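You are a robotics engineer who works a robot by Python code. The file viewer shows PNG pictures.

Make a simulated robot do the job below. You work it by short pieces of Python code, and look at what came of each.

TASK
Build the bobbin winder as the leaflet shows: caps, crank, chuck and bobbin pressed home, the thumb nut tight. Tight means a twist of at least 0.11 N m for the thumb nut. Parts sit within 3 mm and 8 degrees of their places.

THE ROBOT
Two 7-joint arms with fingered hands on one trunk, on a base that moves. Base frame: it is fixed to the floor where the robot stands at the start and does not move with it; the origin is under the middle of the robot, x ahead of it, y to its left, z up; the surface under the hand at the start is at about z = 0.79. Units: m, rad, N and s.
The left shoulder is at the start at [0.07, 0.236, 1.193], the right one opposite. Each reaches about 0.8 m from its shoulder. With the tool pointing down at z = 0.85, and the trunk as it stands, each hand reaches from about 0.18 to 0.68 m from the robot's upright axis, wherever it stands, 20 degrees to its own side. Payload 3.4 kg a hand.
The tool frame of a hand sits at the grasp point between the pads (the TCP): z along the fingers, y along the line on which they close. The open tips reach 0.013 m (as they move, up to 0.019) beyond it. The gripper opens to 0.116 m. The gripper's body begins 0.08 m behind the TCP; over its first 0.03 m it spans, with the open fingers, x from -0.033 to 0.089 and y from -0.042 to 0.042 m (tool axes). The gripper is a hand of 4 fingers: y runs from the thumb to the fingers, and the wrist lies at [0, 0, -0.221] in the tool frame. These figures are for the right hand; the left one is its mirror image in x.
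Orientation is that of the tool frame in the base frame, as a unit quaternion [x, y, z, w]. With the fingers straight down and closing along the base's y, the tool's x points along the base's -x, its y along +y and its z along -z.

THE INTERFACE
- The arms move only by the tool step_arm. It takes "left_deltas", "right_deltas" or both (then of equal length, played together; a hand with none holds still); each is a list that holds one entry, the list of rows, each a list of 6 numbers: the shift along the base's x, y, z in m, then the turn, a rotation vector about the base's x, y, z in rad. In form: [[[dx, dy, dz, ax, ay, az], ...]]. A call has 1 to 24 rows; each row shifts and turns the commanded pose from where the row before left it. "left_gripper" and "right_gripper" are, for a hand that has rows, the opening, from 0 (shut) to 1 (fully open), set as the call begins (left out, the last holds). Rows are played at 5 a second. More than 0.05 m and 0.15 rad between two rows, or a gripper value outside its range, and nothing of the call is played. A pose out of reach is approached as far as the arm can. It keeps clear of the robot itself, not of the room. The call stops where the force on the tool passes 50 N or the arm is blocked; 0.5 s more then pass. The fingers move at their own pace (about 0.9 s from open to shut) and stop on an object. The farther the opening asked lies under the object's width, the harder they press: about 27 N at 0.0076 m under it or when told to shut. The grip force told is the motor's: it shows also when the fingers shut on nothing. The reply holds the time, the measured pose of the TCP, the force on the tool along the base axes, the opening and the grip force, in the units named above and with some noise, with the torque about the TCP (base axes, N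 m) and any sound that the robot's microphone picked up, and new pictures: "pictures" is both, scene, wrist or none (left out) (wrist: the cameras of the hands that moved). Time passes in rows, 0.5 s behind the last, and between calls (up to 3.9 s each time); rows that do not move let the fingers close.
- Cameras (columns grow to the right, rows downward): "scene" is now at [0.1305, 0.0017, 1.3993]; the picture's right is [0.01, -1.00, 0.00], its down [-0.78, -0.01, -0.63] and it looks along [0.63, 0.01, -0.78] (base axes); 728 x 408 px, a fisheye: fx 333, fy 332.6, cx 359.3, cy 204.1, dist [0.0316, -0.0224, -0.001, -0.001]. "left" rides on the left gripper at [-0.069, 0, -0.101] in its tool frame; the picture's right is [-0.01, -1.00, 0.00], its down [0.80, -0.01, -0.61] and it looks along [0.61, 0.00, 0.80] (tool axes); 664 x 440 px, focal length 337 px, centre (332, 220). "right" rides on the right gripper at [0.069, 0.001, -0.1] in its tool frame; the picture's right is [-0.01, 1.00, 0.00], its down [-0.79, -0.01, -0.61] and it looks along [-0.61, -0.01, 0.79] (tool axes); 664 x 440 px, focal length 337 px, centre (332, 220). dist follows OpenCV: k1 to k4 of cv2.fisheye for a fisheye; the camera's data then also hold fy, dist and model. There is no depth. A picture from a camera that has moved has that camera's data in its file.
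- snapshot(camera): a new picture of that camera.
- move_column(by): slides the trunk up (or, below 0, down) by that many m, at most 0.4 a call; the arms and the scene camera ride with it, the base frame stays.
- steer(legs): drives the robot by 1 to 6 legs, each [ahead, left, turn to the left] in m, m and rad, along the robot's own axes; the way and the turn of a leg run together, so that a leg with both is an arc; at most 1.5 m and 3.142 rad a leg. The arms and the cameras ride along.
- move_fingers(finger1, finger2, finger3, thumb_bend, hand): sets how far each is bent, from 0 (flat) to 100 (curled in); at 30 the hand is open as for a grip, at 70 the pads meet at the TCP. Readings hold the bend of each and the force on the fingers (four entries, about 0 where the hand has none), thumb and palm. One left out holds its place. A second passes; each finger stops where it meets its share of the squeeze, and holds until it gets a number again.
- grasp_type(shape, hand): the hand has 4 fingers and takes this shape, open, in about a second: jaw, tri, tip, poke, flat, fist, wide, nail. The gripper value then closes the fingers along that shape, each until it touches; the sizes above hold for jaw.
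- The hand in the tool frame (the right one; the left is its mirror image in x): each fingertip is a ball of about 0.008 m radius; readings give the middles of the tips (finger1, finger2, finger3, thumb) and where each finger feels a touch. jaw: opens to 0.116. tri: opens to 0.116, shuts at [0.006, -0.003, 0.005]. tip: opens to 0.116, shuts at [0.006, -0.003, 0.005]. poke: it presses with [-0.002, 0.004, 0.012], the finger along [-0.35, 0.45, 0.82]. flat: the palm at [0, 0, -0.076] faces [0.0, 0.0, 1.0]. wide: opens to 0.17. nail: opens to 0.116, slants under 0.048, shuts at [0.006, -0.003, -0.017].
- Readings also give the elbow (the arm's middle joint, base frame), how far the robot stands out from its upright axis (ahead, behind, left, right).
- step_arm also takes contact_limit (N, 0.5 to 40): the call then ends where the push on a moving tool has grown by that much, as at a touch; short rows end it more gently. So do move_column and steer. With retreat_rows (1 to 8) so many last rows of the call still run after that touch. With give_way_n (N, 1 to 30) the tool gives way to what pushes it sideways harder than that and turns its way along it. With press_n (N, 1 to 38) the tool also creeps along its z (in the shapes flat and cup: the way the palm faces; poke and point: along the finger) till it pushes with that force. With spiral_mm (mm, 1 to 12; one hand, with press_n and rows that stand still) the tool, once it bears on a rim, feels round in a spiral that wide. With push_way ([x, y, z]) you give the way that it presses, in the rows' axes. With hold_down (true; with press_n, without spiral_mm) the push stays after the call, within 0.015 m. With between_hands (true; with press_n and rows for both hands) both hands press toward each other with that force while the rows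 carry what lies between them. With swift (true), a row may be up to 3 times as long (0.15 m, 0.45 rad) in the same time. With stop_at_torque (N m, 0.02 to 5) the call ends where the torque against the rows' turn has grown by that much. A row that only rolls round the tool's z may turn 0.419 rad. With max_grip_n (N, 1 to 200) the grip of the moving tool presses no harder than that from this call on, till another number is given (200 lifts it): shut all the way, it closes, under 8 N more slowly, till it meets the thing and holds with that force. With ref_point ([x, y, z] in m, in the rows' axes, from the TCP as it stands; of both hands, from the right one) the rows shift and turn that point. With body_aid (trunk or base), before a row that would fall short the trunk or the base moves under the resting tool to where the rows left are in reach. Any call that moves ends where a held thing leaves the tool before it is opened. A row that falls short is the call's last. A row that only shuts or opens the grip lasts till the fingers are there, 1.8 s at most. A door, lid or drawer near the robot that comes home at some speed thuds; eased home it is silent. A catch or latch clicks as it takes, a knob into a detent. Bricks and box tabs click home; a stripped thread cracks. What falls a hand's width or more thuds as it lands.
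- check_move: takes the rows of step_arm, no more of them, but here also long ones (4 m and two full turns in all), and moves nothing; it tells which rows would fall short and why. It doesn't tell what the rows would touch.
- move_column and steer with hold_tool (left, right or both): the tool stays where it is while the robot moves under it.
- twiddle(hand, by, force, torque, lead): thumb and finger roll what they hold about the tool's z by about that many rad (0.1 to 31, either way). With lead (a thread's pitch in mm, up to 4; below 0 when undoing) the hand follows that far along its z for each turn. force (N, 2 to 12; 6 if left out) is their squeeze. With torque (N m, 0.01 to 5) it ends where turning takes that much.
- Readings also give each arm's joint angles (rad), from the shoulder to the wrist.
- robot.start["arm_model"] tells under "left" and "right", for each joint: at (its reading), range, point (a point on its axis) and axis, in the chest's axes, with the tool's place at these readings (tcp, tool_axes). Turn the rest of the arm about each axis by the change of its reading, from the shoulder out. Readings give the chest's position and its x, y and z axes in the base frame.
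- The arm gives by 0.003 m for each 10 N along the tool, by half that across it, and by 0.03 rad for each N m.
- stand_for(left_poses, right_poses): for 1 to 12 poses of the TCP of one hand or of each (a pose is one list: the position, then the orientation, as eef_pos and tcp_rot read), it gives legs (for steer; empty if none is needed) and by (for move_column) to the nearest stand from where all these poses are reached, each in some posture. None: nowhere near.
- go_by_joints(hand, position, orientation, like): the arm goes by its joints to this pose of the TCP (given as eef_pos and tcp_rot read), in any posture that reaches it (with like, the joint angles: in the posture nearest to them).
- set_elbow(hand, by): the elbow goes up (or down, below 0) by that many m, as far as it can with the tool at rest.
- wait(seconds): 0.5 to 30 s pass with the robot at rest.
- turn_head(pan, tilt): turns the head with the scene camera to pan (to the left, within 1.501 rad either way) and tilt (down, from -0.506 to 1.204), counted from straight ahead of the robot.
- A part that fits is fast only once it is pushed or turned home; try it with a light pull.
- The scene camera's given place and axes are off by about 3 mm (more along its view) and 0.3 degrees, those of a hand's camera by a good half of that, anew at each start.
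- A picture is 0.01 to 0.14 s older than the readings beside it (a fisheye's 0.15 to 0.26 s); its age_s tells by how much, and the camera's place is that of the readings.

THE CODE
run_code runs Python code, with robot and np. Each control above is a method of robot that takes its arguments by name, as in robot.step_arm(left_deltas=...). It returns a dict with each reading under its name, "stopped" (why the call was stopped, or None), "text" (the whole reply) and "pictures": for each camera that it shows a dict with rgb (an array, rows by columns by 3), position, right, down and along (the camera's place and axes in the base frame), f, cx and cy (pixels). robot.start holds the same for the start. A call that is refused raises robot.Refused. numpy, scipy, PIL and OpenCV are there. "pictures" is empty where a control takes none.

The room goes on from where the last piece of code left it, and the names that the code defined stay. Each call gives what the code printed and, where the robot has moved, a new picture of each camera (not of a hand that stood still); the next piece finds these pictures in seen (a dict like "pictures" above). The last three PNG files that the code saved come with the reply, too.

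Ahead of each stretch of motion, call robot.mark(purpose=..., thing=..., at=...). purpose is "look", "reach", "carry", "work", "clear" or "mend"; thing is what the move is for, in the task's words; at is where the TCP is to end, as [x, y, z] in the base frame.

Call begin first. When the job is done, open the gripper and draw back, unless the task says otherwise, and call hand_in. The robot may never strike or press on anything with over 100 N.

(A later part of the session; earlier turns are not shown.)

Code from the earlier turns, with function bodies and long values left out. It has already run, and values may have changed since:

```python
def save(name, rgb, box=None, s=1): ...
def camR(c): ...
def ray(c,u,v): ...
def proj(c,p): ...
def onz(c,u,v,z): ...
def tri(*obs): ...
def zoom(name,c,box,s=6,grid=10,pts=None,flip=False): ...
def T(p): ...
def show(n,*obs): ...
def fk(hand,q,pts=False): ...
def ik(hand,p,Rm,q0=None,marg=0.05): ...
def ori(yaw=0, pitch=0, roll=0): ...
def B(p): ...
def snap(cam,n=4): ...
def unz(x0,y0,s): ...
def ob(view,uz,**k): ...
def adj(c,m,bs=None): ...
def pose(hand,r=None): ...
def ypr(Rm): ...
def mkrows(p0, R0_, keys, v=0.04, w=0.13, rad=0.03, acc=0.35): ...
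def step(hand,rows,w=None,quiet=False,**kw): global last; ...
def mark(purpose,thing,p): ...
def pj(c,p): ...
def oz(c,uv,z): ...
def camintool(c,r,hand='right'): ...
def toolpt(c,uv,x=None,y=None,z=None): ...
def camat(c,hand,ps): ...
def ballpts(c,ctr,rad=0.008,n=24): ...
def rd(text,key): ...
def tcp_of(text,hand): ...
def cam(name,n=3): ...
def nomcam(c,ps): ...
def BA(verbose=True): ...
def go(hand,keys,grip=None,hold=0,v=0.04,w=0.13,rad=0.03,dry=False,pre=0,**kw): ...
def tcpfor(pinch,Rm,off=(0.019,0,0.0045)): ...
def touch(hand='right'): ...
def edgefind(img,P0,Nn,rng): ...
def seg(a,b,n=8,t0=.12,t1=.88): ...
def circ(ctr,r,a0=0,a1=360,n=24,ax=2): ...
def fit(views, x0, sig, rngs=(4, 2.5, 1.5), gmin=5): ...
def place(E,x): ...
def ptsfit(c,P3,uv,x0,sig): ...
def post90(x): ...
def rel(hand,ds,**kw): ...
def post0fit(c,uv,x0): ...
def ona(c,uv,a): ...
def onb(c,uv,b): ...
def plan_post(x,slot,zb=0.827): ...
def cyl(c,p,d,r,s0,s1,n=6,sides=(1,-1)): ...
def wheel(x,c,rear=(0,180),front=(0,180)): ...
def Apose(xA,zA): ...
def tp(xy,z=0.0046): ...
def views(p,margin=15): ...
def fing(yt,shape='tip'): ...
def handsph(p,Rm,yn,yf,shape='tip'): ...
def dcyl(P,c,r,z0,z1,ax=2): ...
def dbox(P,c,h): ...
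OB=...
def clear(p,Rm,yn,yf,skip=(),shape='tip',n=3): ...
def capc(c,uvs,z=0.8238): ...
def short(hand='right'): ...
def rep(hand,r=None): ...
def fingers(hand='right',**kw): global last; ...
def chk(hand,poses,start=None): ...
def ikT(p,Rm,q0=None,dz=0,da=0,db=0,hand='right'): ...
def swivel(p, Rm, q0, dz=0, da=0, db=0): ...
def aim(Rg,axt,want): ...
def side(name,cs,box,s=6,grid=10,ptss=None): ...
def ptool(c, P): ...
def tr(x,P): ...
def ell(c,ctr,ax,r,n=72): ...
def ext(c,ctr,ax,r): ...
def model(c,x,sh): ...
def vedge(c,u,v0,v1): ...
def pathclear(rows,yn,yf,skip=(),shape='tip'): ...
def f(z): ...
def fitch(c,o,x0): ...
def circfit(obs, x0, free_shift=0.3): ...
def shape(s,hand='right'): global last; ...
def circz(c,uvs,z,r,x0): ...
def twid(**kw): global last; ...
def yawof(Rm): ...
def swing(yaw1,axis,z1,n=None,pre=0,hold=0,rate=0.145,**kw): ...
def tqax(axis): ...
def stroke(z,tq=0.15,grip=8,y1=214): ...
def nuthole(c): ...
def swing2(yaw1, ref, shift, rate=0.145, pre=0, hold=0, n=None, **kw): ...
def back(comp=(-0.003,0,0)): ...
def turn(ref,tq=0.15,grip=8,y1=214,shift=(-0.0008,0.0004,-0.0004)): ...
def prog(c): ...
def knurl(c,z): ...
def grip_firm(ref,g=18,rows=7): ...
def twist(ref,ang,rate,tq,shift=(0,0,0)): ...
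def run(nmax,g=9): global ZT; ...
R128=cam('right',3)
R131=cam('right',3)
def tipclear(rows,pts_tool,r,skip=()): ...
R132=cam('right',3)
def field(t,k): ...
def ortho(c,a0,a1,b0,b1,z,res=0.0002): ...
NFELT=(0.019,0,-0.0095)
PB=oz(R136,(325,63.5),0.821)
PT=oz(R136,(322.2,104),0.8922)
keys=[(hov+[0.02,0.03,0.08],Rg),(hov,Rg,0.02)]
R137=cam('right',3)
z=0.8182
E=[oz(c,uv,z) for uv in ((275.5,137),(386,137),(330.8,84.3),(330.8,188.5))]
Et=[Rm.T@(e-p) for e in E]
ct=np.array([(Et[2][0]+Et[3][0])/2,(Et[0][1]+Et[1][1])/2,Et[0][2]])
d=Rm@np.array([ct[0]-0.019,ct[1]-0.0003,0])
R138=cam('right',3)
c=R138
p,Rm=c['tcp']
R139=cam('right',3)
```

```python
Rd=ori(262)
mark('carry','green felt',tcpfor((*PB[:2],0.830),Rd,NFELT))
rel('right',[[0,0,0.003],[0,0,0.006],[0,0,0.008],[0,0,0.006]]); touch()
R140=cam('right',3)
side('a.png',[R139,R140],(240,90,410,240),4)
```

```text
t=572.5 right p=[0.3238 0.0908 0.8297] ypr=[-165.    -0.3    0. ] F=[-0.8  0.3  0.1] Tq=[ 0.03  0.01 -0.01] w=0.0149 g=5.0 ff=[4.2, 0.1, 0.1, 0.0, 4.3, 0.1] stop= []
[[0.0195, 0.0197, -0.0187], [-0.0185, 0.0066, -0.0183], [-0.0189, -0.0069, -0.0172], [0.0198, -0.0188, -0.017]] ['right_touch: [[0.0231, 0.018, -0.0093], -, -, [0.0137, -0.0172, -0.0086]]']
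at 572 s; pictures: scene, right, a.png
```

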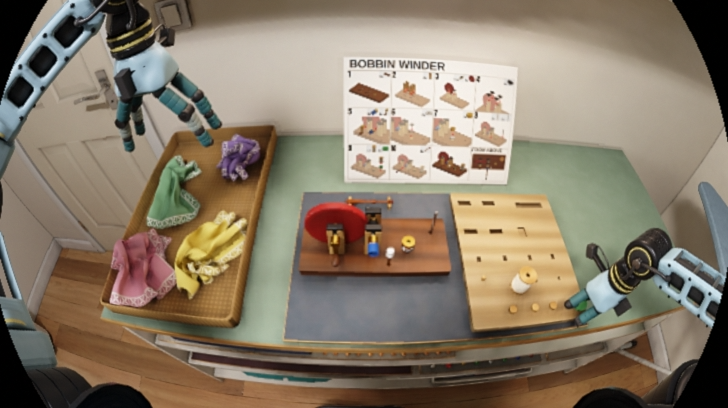

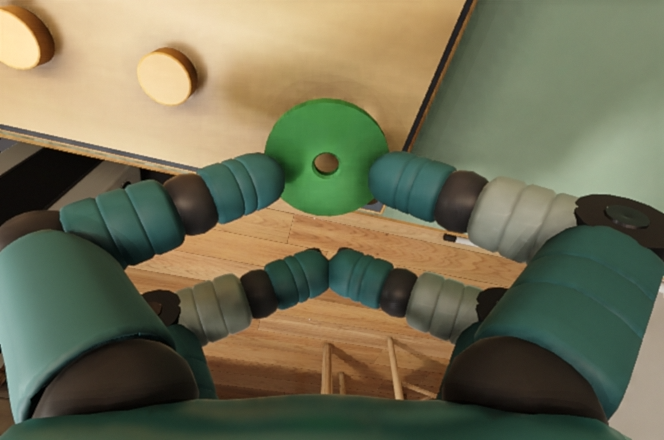

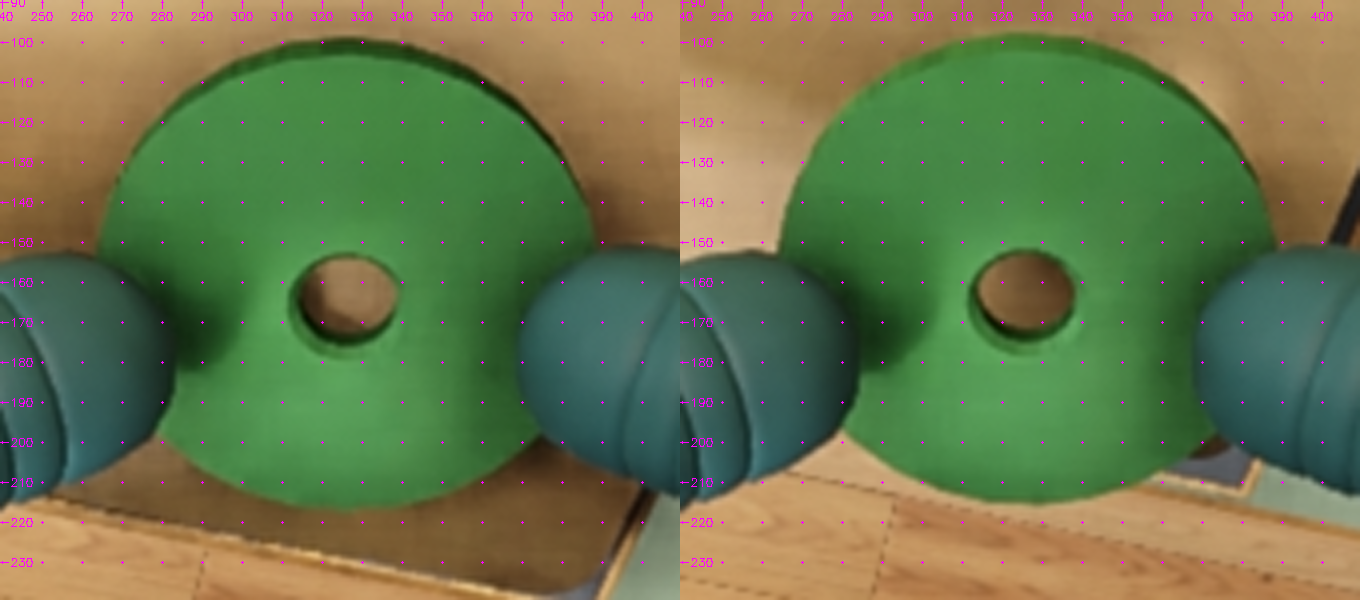

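```python
fc=toolpt(R140,(326,165),z=-0.0088); print(fc)
FB=np.array([fc[0],fc[1],-0.0056])
p,Rm=pose('right')
hv=tcpfor((*PT[:2],0.8922+0.011),Rd,FB)
keys=[(p+[0.03,0.01,0.065],None,0.025),(hv+[-0.01,-0.035,0.02],Rd,0.03),(hv,Rd,0.012)]
rows,_,_=mkrows(*pose('right'),keys); pathclear(rows,0.02,0.007,shape='nail',skip=('felt',))
go('right',keys); touch()
R141=cam('right',3)
zoom('a.png',R141,(240,50,410,240),6,10,pts=[pj(R141,PB),pj(R141,PT)])
```

```text
[ 0.0187  0.0001 -0.0088]
[(19.5, 'pin', 'near+', 17), (28.8, 'button', 'near-', 0), (44.9, 'spool', 'near-', 6)]
t=576.6 right p=[0.5313 0.3726 0.8985] ypr=[-98.    0.3  -0. ] F=[ 0.3 -0.5  0. ] Tq=[ 0.01  0.04 -0.02] w=0.0148 g=5.4 ff=[3.8, 0.0, 0.0, 0.1, 3.8, 0.1] stop= []
[[0.0195, 0.0197, -0.0187], [-0.0185, 0.0066, -0.0183], [-0.0189, -0.0069, -0.0172], [0.0198, -0.0188, -0.017]] ['right_touch: [[0.0191, 0.018, -0.0081], -, -, [0.0184, -0.0176, -0.0089]]']
at 577 s; pictures: scene, right, a.png
```

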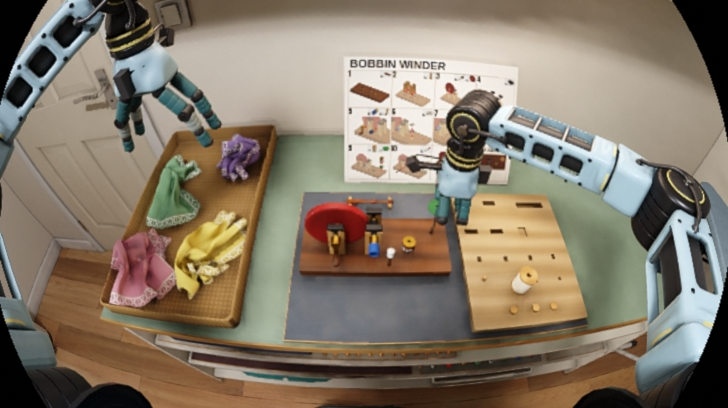

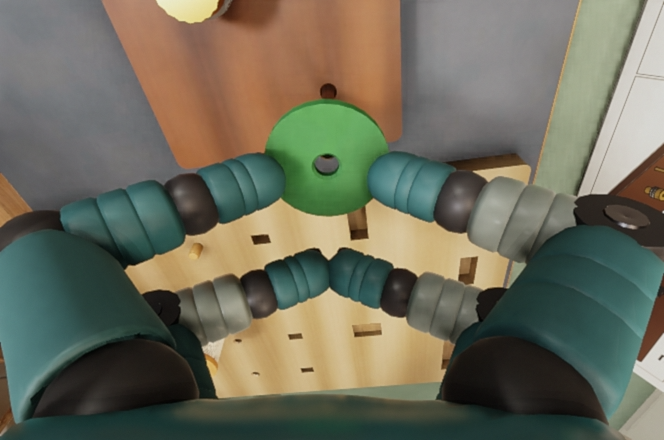

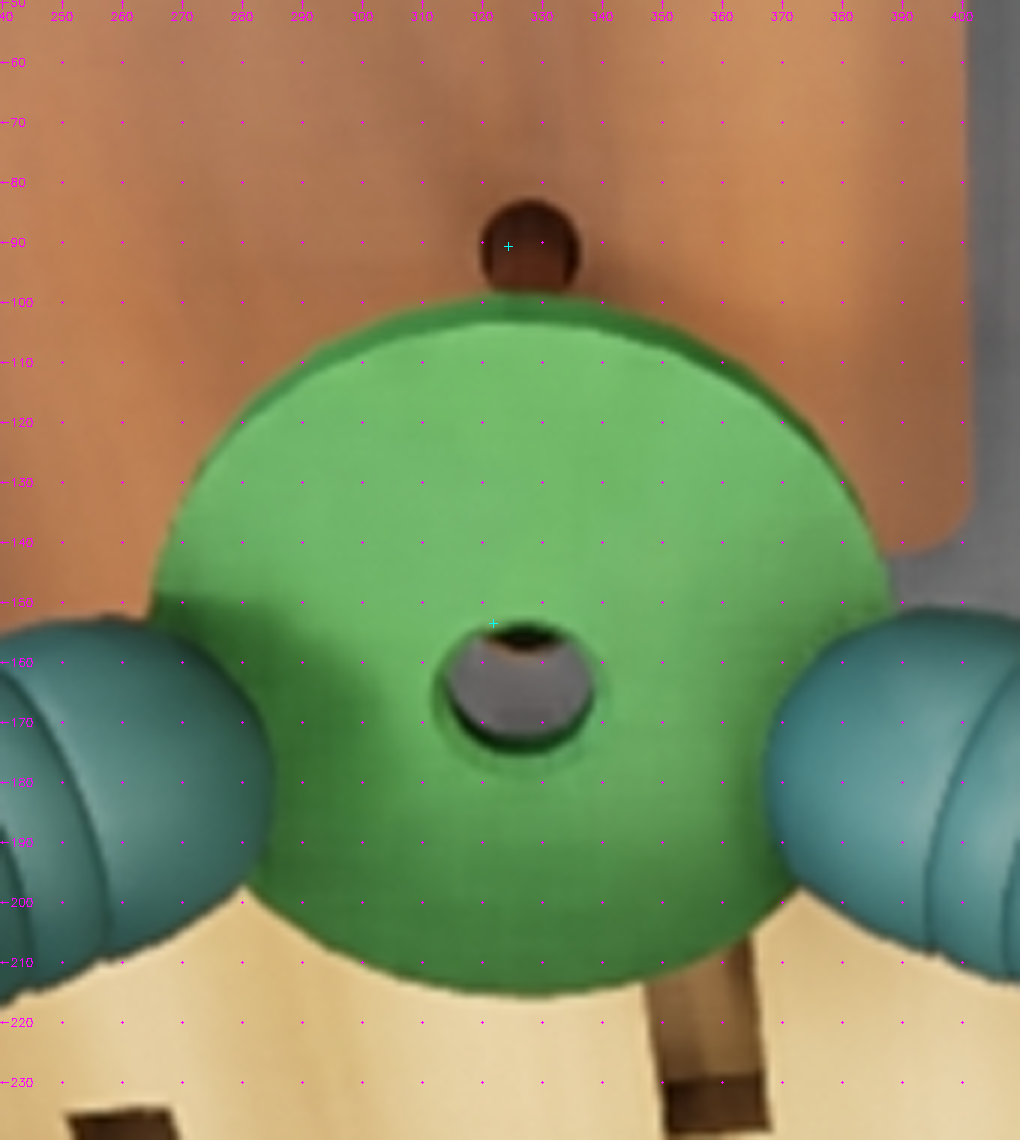

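```python
c=R141; p,Rm=c['tcp']
b0=oz(c,(328.1,91.4),0.821); t0=oz(c,(326.8,151.3),0.891)
fc=toolpt(c,(326.4,166),z=-0.0088); FB=np.array([fc[0],fc[1],-0.0056]); f0=p+Rm@FB
print(b0,t0,f0,Rm.T@(b0-f0),Rm.T@(t0-f0))
tgt=(b0+t0)/2; tgt[2]=0.8922+0.003
d=tgt-f0; print(d)
rel('right',[d*[.5,.5,.35],d*[.5,.5,.35],d*[0,0,.3]],contact_limit=2)
R142=cam('right',3)
side('a.png',[R141,R142],(290,70,365,195),8)
```

```text
[0.5337 0.3871 0.821 ] [0.5336 0.3877 0.891 ] [0.534  0.3908 0.9041] [-0.0037 -0.0002  0.0831] [-0.0031 -0.0001  0.0131]
[-0.0004 -0.0033 -0.0089]
t=577.6 right p=[0.5308 0.3683 0.8901] ypr=[-97.9   0.2   0.1] F=[-1.1  0.2  0.4] Tq=[-0.   -0.02 -0.03] w=0.0148 g=4.9 ff=[3.8, 0.0, 0.0, 0.0, 3.8, 0.0] stop= []
at 578 s; pictures: scene, right, a.png
```

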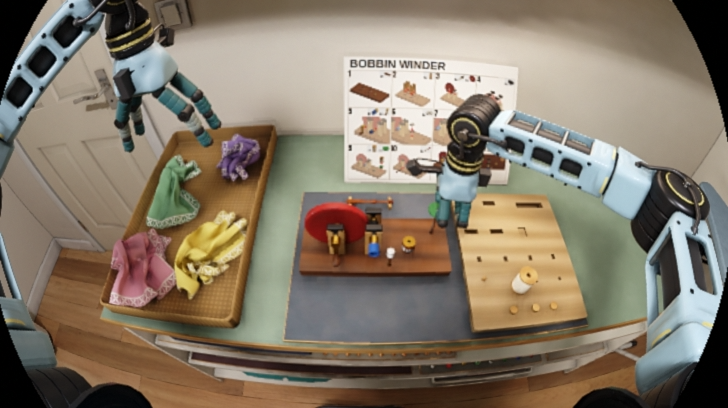

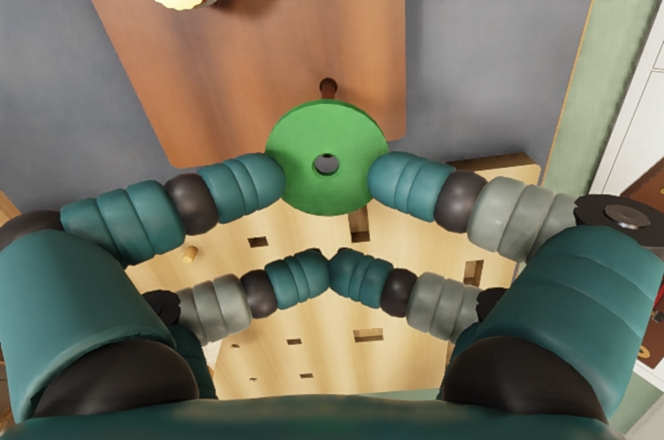

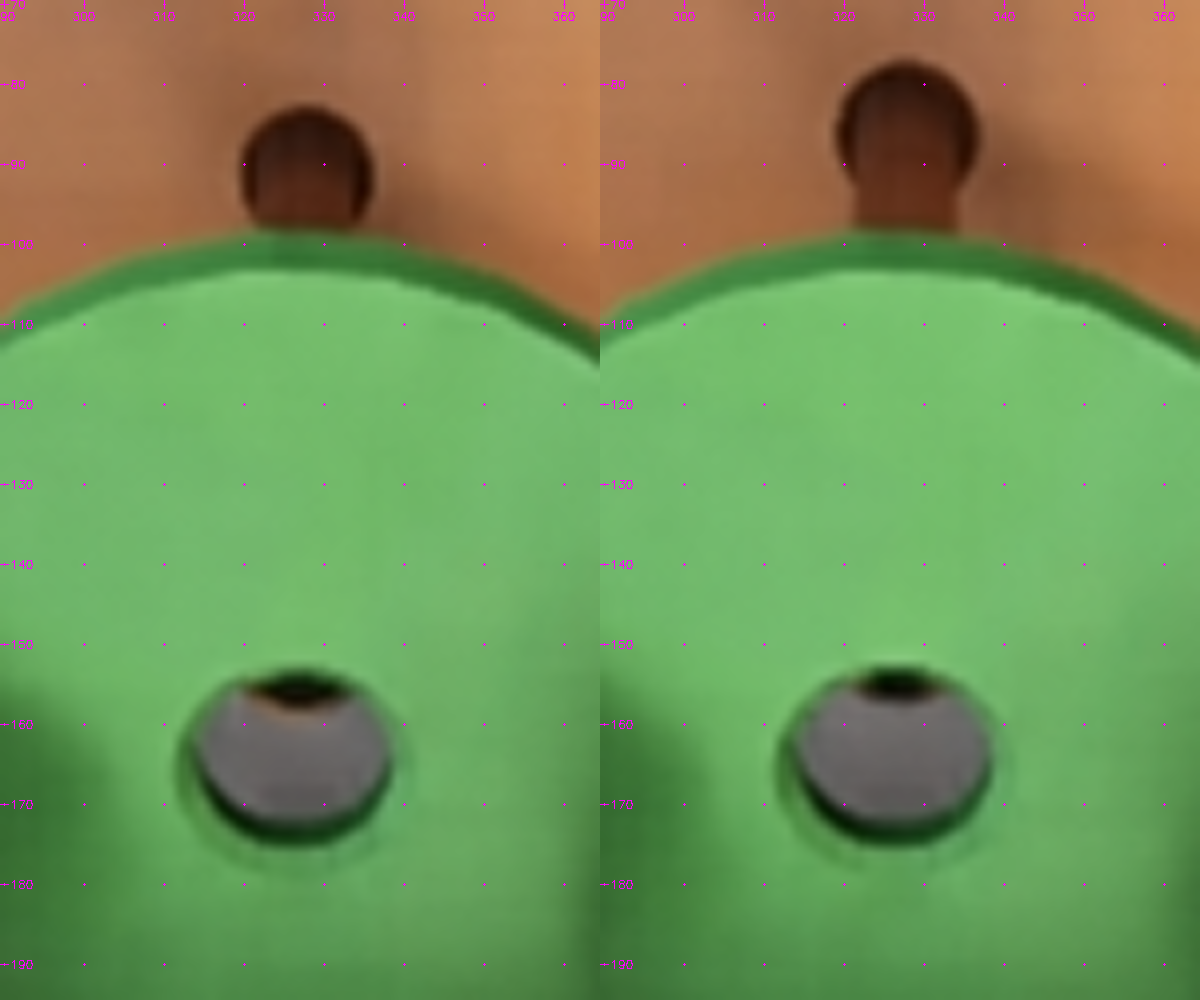

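```python
c=R142; p,Rm=c['tcp']
b0=oz(c,(328.0,86.1),0.821); t0=oz(c,(326.6,150.3),0.891)
f0=p+Rm@FB
print(b0,t0,f0,Rm.T@(b0-f0),Rm.T@(t0-f0))
```

```text
[0.5339 0.3879 0.821 ] [0.5337 0.3877 0.891 ] [0.5335 0.3864 0.8957] [ 0.0013 -0.0001  0.0747] [0.0013 0.     0.0047]
at 578 s; pictures: none, as the robot has not moved
```

```python
rel('right',[[0.0001,0.0005,-0.0015]]+[[0,0,-0.002]]*5,contact_limit=1.8); touch()
R143=cam('right',3)
side('a.png',[R142,R143],(290,70,365,205),8)
```

```text
t=579.3 right p=[0.5304 0.3682 0.8775] ypr=[-97.9   0.3  -0. ] F=[-0.5 -0.  -0.8] Tq=[ 0.02  0.02 -0.02] w=0.0144 g=4.8 ff=[4.1, 0.0, 0.0, 0.0, 4.0, 0.0] stop= []
[[0.0189, 0.0196, -0.0174], [-0.0185, 0.0066, -0.0183], [-0.0189, -0.0069, -0.0172], [0.0198, -0.0188, -0.017]] ['right_touch: [[0.0189, 0.0181, -0.0089], -, -, [0.0186, -0.0174, -0.0089]]']
at 579 s; pictures: scene, right, a.png
```

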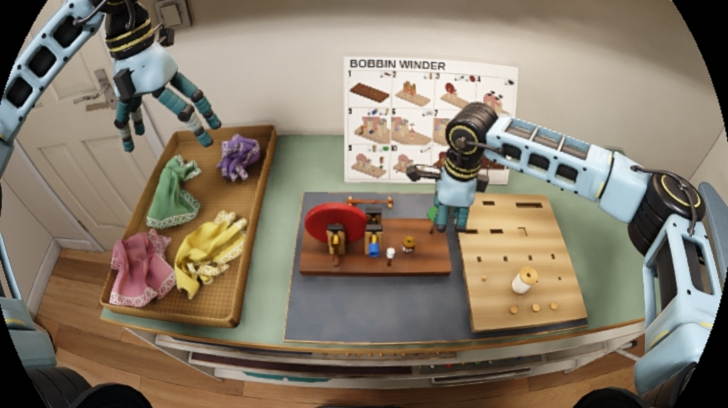

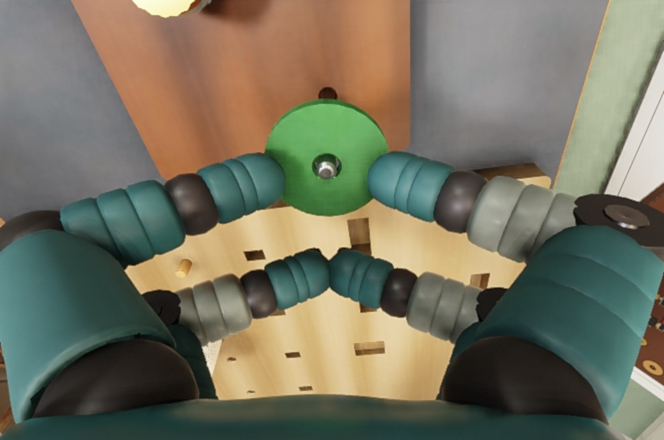

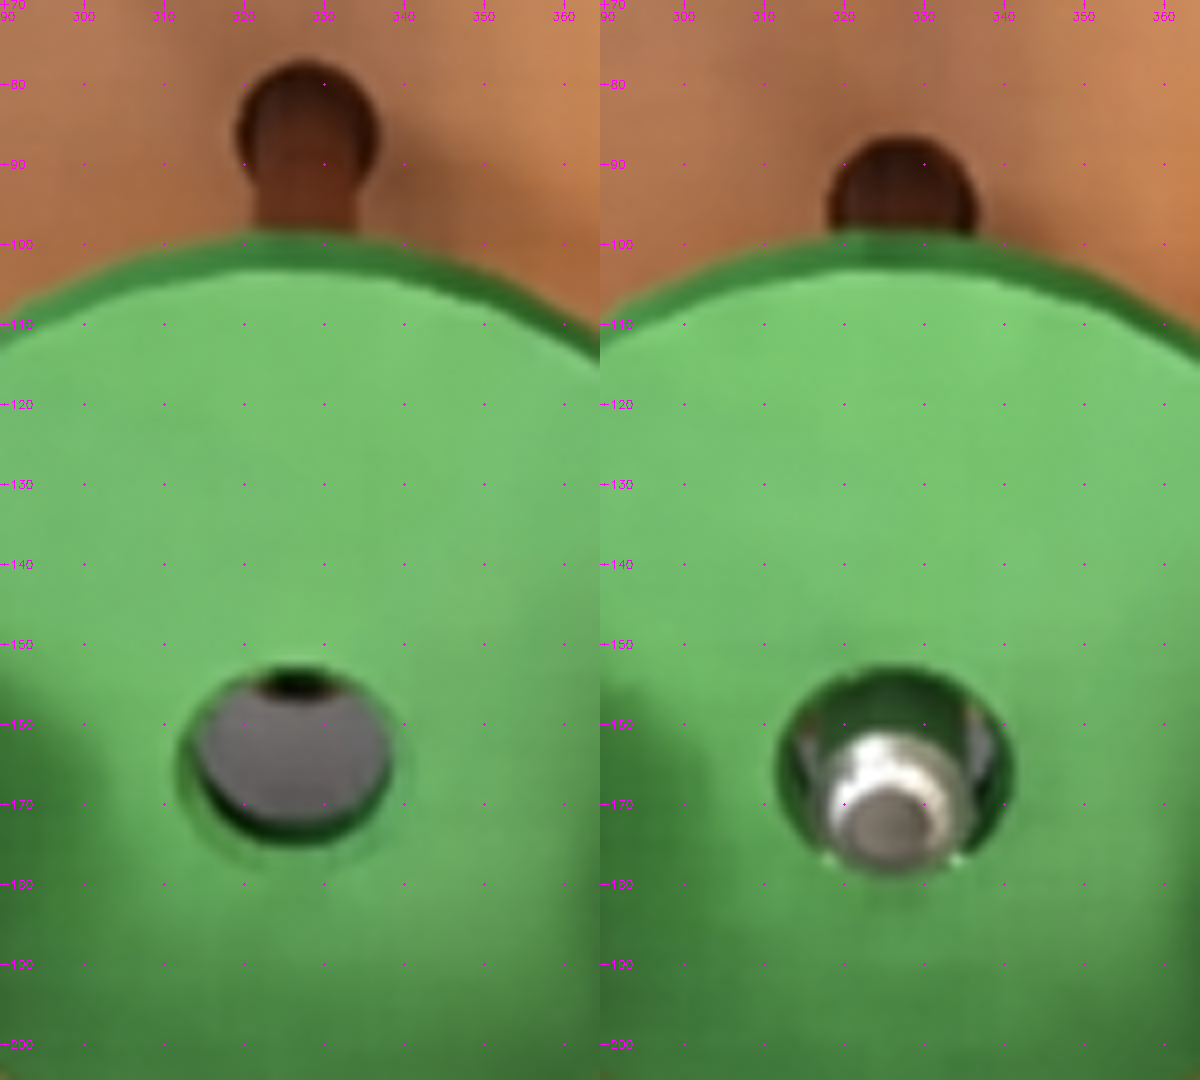

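```python
p,Rm=pose('right')
dz=0.821-p[2]; print(dz)
rel('right',[[0,0.0004,-0.005]]+[[0,0,-0.005]]*9+[[0,0,(dz+0.05)/3]]*3,contact_limit=2); touch()
R144=cam('right',3)
```

```text
-0.056499999999999995
t=582.4 right p=[0.53   0.3683 0.8219] ypr=[-97.9   0.3  -0. ] F=[-0.4 -1.1  0.1] Tq=[-0.01 -0.01  0.  ] w=0.0145 g=4.5 ff=[5.2, 0.0, 0.0, 0.0, 5.2, 0.0] stop= []
[[0.0189, 0.0196, -0.0174], [-0.0185, 0.0066, -0.0183], [-0.0189, -0.0069, -0.0172], [0.0196, -0.0186, -0.0175]] ['right_touch: [[0.0202, 0.0182, -0.0081], -, -, [0.0189, -0.0165, -0.01]]']
at 582 s; pictures: scene, right
```

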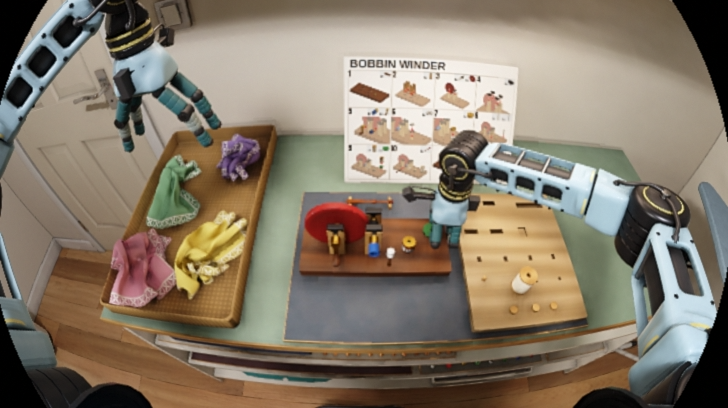

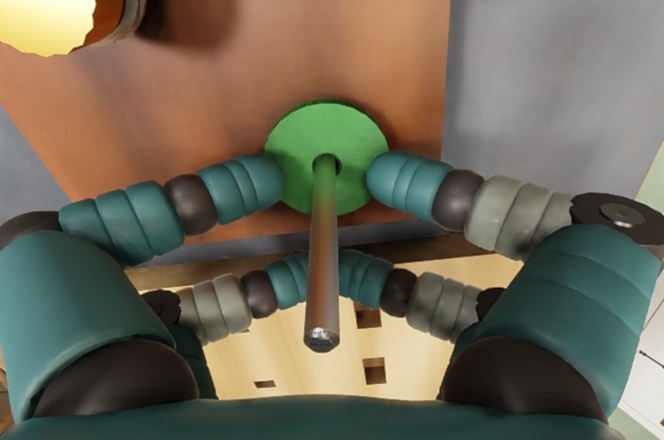

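```python
rel('right',[[0,0,-0.0015]]*2,contact_limit=2)
p,Rm=pose('right')
mark('clear','green felt',p+[0,0,0.105])
go('right',[(p+[0,0,0.105],None,0.03)],grip=0.044,pre=3)
R145=cam('right',3)
zoom('a.png',R145,(270,30,390,150),7,10,pts=[pj(R145,PB),pj(R145,PT)])
```

```text
t=583.2 right p=[0.53   0.3692 0.8201] ypr=[-97.9   0.3   0. ] F=[ 0.3  0.7 -0.2] Tq=[-0.04 -0.01 -0.04] w=0.0145 g=4.6 ff=[5.2, 0.0, 0.0, 0.0, 5.1, 0.1] stop= []
t=586.3 right p=[0.5304 0.3691 0.9229] ypr=[-97.9   0.3   0. ] F=[-0.   0.1  0.7] Tq=[ 0.01 -0.02 -0.02] w=0.0436 g=0.1 ff=[0.1, 0.0, 0.0, 0.1, 0.2, 0.0] stop= []
at 586 s; pictures: scene, right, a.png
```

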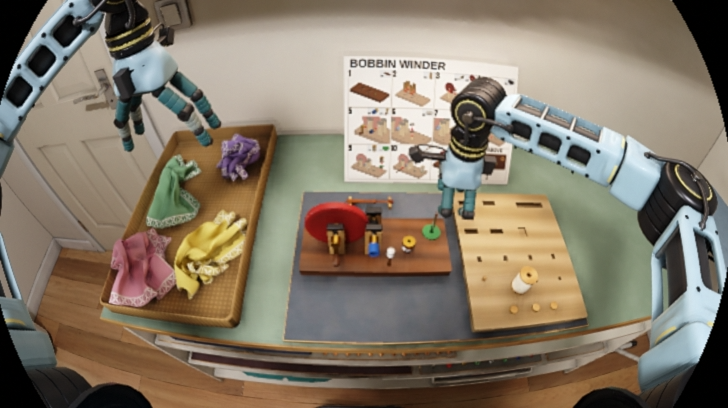

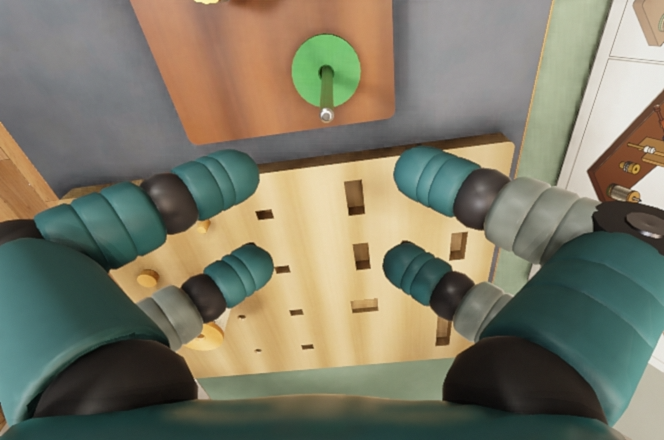

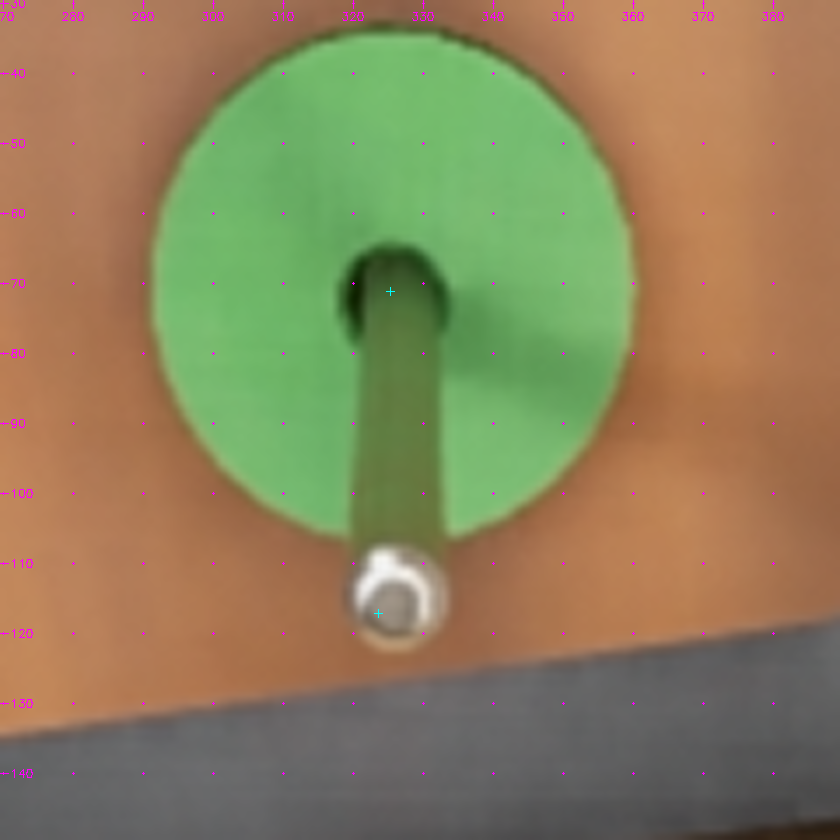

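```python
PB=oz(R145,(326.3,72.5),0.8242); PT=oz(R145,(325.8,116.4),0.8922); FC=oz(R145,(325.8,72.5),0.8242); print(PB,PT)
OB['felt']=(dcyl,((0.5328,0.3872),0.019,0.82,0.8245))
r_=tri((R132,298.7,363),(R128,243.5,19.5),(R131,240.5,12.5)); print(T(r_[0]),r_[1])
Rg=ori(215); sp=np.array([0.4013,0.2160,0.853]); sg=tcpfor(sp,Rg)
mark('reach','spool',sg)
shape('tip')
hov=sg+[0,0,0.028]
keys=[(hov+[0.01,0.015,0.035],Rg),(hov,Rg,0.02)]
rows,_,_=mkrows(*pose('right'),keys); pathclear(rows,0.036,0.036)
go('right',keys,grip=0.054)
R146=cam('right',3); touch()
zoom('a.png',R146,(240,50,420,220),6,10,pts=[pj(R146,(0.4013,0.216,0.8655))])
```

```text
[0.5324 0.3878 0.8242] [0.5327 0.388  0.8922]
[0.4018 0.2164 0.8644] [[0.9, -0.2], [-1.4, 0.3], [-0.8, -0.2]]
t=587.2 right p=[0.5305 0.369  0.9228] ypr=[-97.9   0.2   0.1] F=[ 0.2 -0.5 -0.8] Tq=[-0.    0.01 -0.02] w=0.1138 g=0.1 ff=[0.0, 0.0, 0.1, 0.0, 0.0, 0.1] stop= []
[(14.3, 'spool', 'near-', 10), (31.2, 'pin', 'near+', 1)]
t=590.4 right p=[0.3842 0.205  0.8844] ypr=[-144.7   -0.     0.3] F=[-0.2 -0.4 -0.6] Tq=[-0.01 -0.02 -0.01] w=0.0538 g=0.2 ff=[0.1, 0.0, 0.1, 0.0, 0.0, 0.0] stop= []
[[0.0182, 0.0345, 0.0045], [-0.0187, 0.0346, 0.0042], [-0.0187, -0.035, 0.0045], [0.0192, -0.0347, 0.005]] []
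at 590 s; pictures: scene, right, a.png
```

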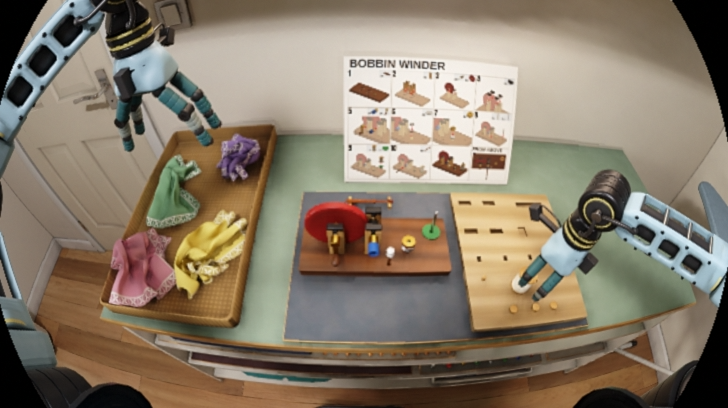

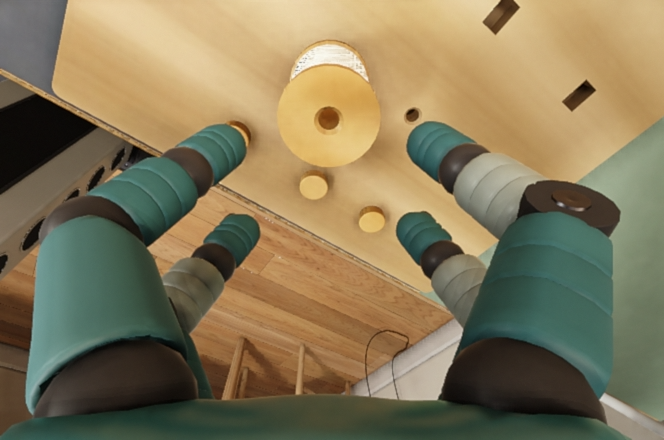

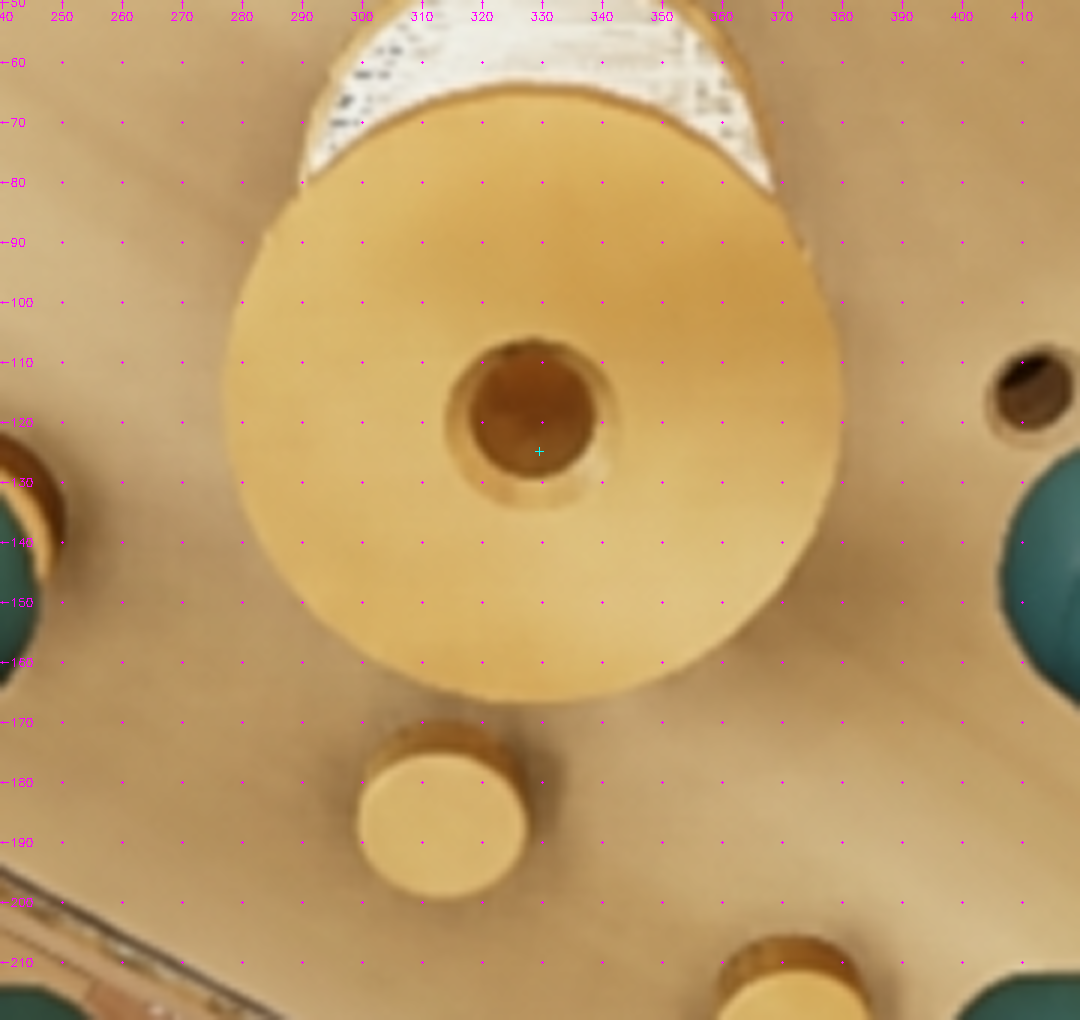

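```python
c=R146; p,Rm=c['tcp']
for z in (0.863,0.8645,0.866):
    t0=oz(c,(328.3,120.6),z); print(z,t0,np.linalg.norm(oz(c,(277,116),z)-oz(c,(379.8,116),z)),np.linalg.norm(oz(c,(313.8,120.6),z)-oz(c,(343,120.6),z)))
e=oz(c,(329,40.3),0.815); print('bottom near edge - r',e-Rm@np.array([0.0192,0,0]))
t0=oz(c,(328.3,120.6),0.8645)
tg=tcpfor((t0[0],t0[1],0.8525),Rm); d=tg-p; print(d,Rm.T@d)
go('right',[(pose('right')[0]+d*[0.7,0.7,1],None,0.012)])
R147=cam('right',3)
zoom('a.png',R147,(240,40,420,230),6,10,pts=[pj(R147,t0)])
```

```text
0.863 [0.4016 0.2167 0.863 ] 0.0375291149331337 0.010750321871544224
0.8645 [0.402  0.217  0.8645] 0.03706377689056464 0.010617024463768835
0.866 [0.4025 0.2173 0.866 ] 0.036598438847995594 0.010483727055993404
bottom near edge - r [0.4012 0.2163 0.815 ]
[ 0.0023  0.001  -0.0274] [0.0024 0.0006 0.0274]
t=591.4 right p=[0.3871 0.205  0.8587] ypr=[-144.5   -0.3    0.2] F=[ 0.5 -0.1  0.4] Tq=[-0.04  0.01 -0.01] w=0.0538 g=0.0 ff=[0.1, 0.0, 0.0, 0.1, 0.1, 0.0] stop= []
at 591 s; pictures: scene, right, a.png
```

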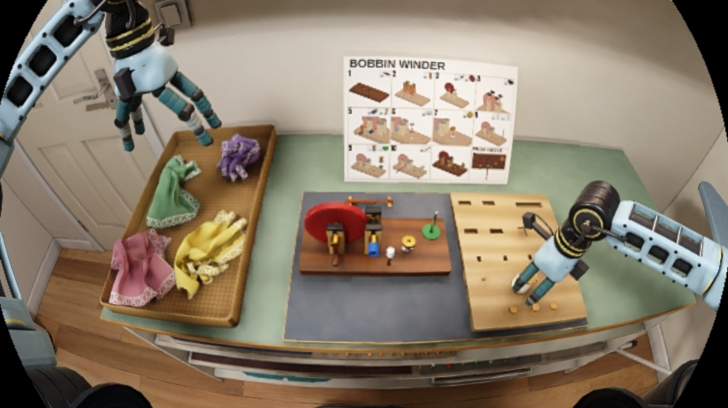

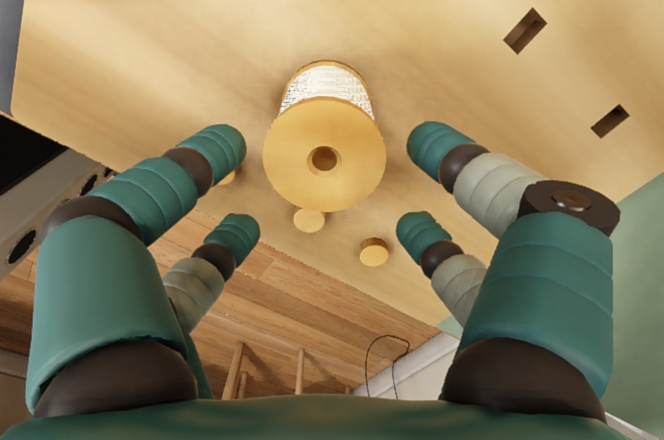

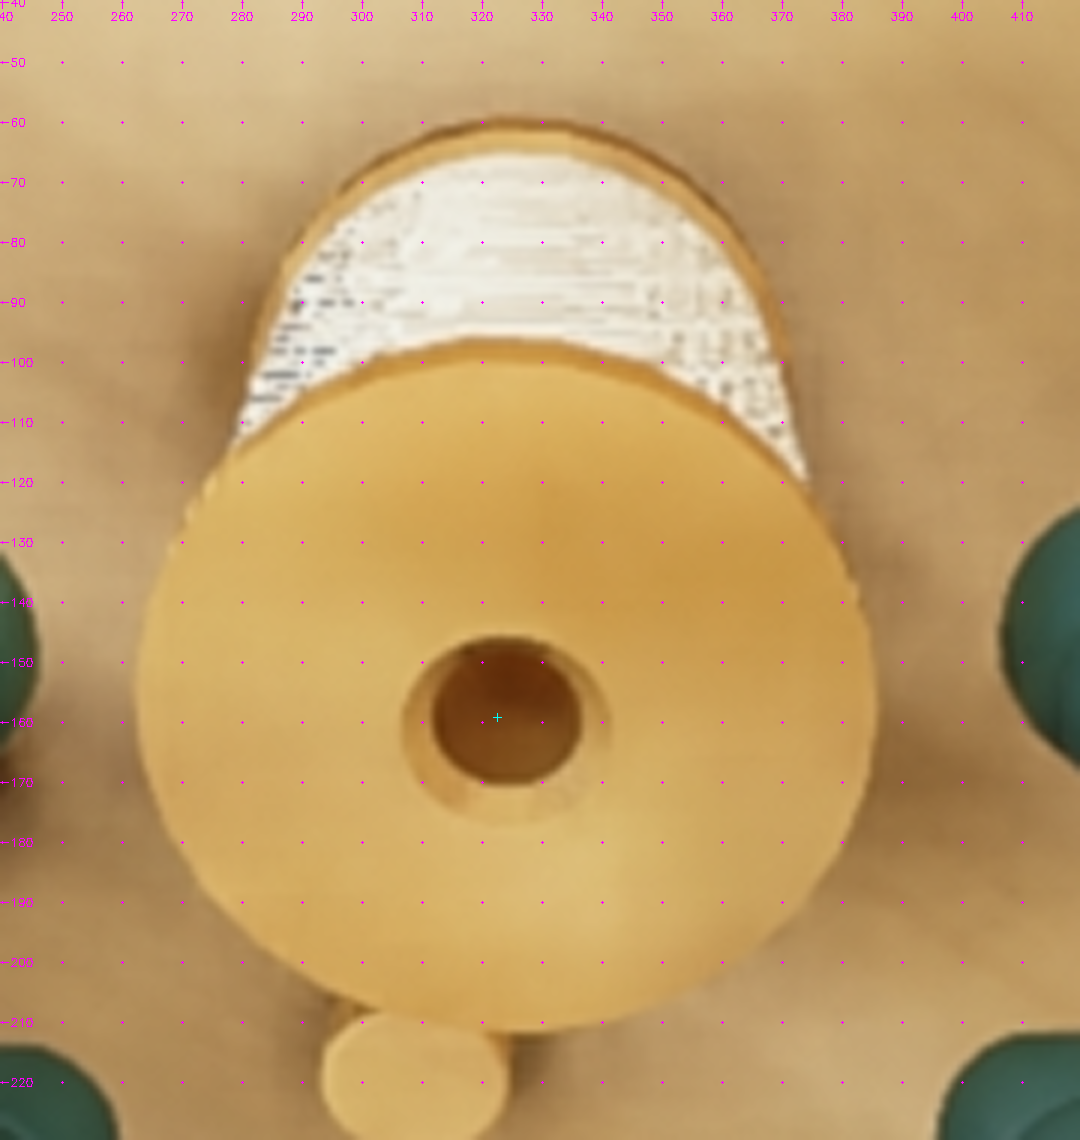

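```python
c=R147; p,Rm=c['tcp']
t0=oz(c,(324.1,161.3),0.8640); print(Rm.T@(t0-p), np.linalg.norm(oz(c,(262.3,156),0.864)-oz(c,(386,156),0.864)))
e=oz(c,(326,59),0.815); print(Rm.T@(e-p))
rel('right',[[0,0,0]]*7,w=0,max_grip_n=10); touch()
R148=cam('right',3)
side('a.png',[R147,R148],(240,40,420,230),4)
```

```text
[ 0.0181 -0.0006 -0.0053] 0.037940623650446766
[ 0.0371 -0.0002  0.0437]
t=593.9 right p=[0.3871 0.2049 0.8587] ypr=[-144.7   -0.2    0.3] F=[ 0.1 -0.6  0.1] Tq=[ 0.03  0.04 -0.01] w=0.02 g=9.9 ff=[8.5, 0.1, 0.0, 0.1, 8.5, 0.0] stop= []
[[0.0192, 0.0247, 0.0043], [-0.0191, 0.0047, 0.0033], [-0.0191, -0.0065, 0.0041], [0.0182, -0.0225, 0.0042]] ['right_touch: [[0.0168, 0.0198, 0.0032], -, -, [0.0203, -0.0169, 0.0037]]']
at 594 s; pictures: scene, right, a.png
```

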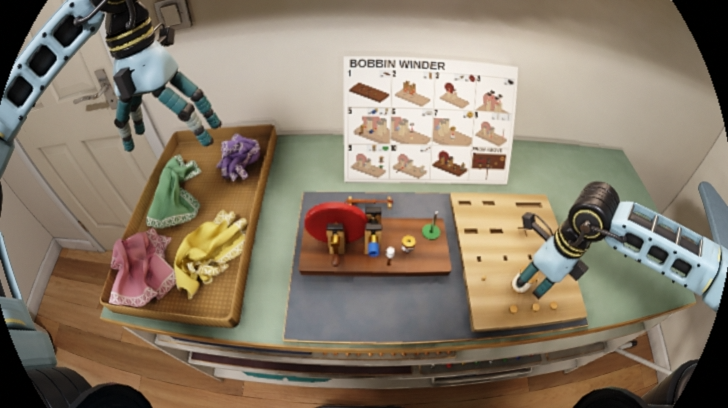

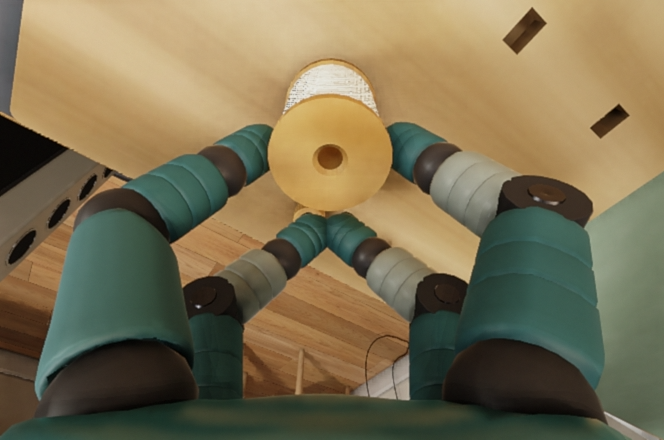

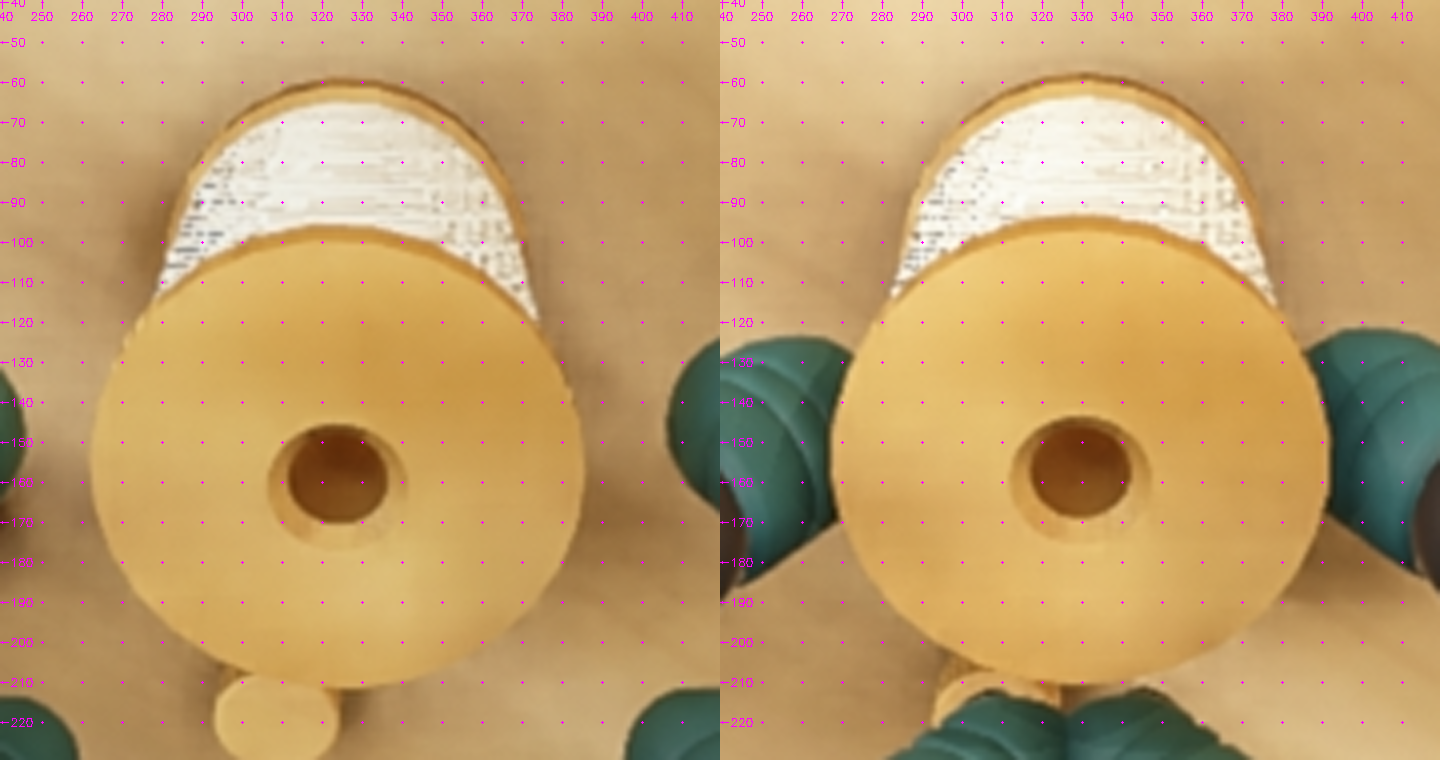

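```python
st=toolpt(R148,(329.7,159.3),z=-0.0053); sb=toolpt(R148,(330.3,57.6),z=0.0437)-[0.019,0,0]; print(st,sb)
SB=np.array([(st[0]+sb[0])/2,sb[1],0.0437])
Rd=ori(185); p,Rm=pose('right')
mark('carry','spool',tcpfor((*PT[:2],0.8245),Rd,SB))
hv=tcpfor((*PT[:2],0.8922+0.012),Rd,SB)
keys=[(p+[0,0,0.035],None,0.015),(p+[0.02,0.025,0.09],None),(hv+[-0.012,-0.015,0.018],Rd),(hv,Rd,0.012)]
rows,_,_=mkrows(*pose('right'),keys); tipclear(rows,[(0.019+0.019*np.cos(t),0.019*np.sin(t),0.0437) for t in np.linspace(0,6.28,16)]+[SB],0.0,skip=('spool',))
go('right',keys); touch()
R149=cam('right',3)
side('a.png',[R148,R149],(240,10,420,230),4,ptss=[[],[pj(R149,FC)]])
```

```text
[ 0.0188  0.0012 -0.0053] [0.0186 0.0015 0.0437]
[('pin', 11.7), ('peg1', 54.7), ('button', 59.2), ('nut', 61.9), ('discs', 72.0), ('stud', 72.4)]
t=597.2 right p=[0.5126 0.3901 0.9487] ypr=[-175.1   -0.2   -0.2] F=[-1.  -0.2 -0.3] Tq=[-0.02  0.   -0.02] w=0.02 g=10.5 ff=[8.8, 0.0, 0.0, 0.1, 8.8, 0.0] stop= []
[[0.0192, 0.0247, 0.0043], [-0.0191, 0.0047, 0.0033], [-0.0191, -0.0065, 0.0041], [0.0182, -0.0225, 0.0042]] ['right_touch: [[0.0174, 0.0203, 0.0039], -, -, [0.0202, -0.0178, 0.0039]]']
at 597 s; pictures: scene, right, a.png
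```

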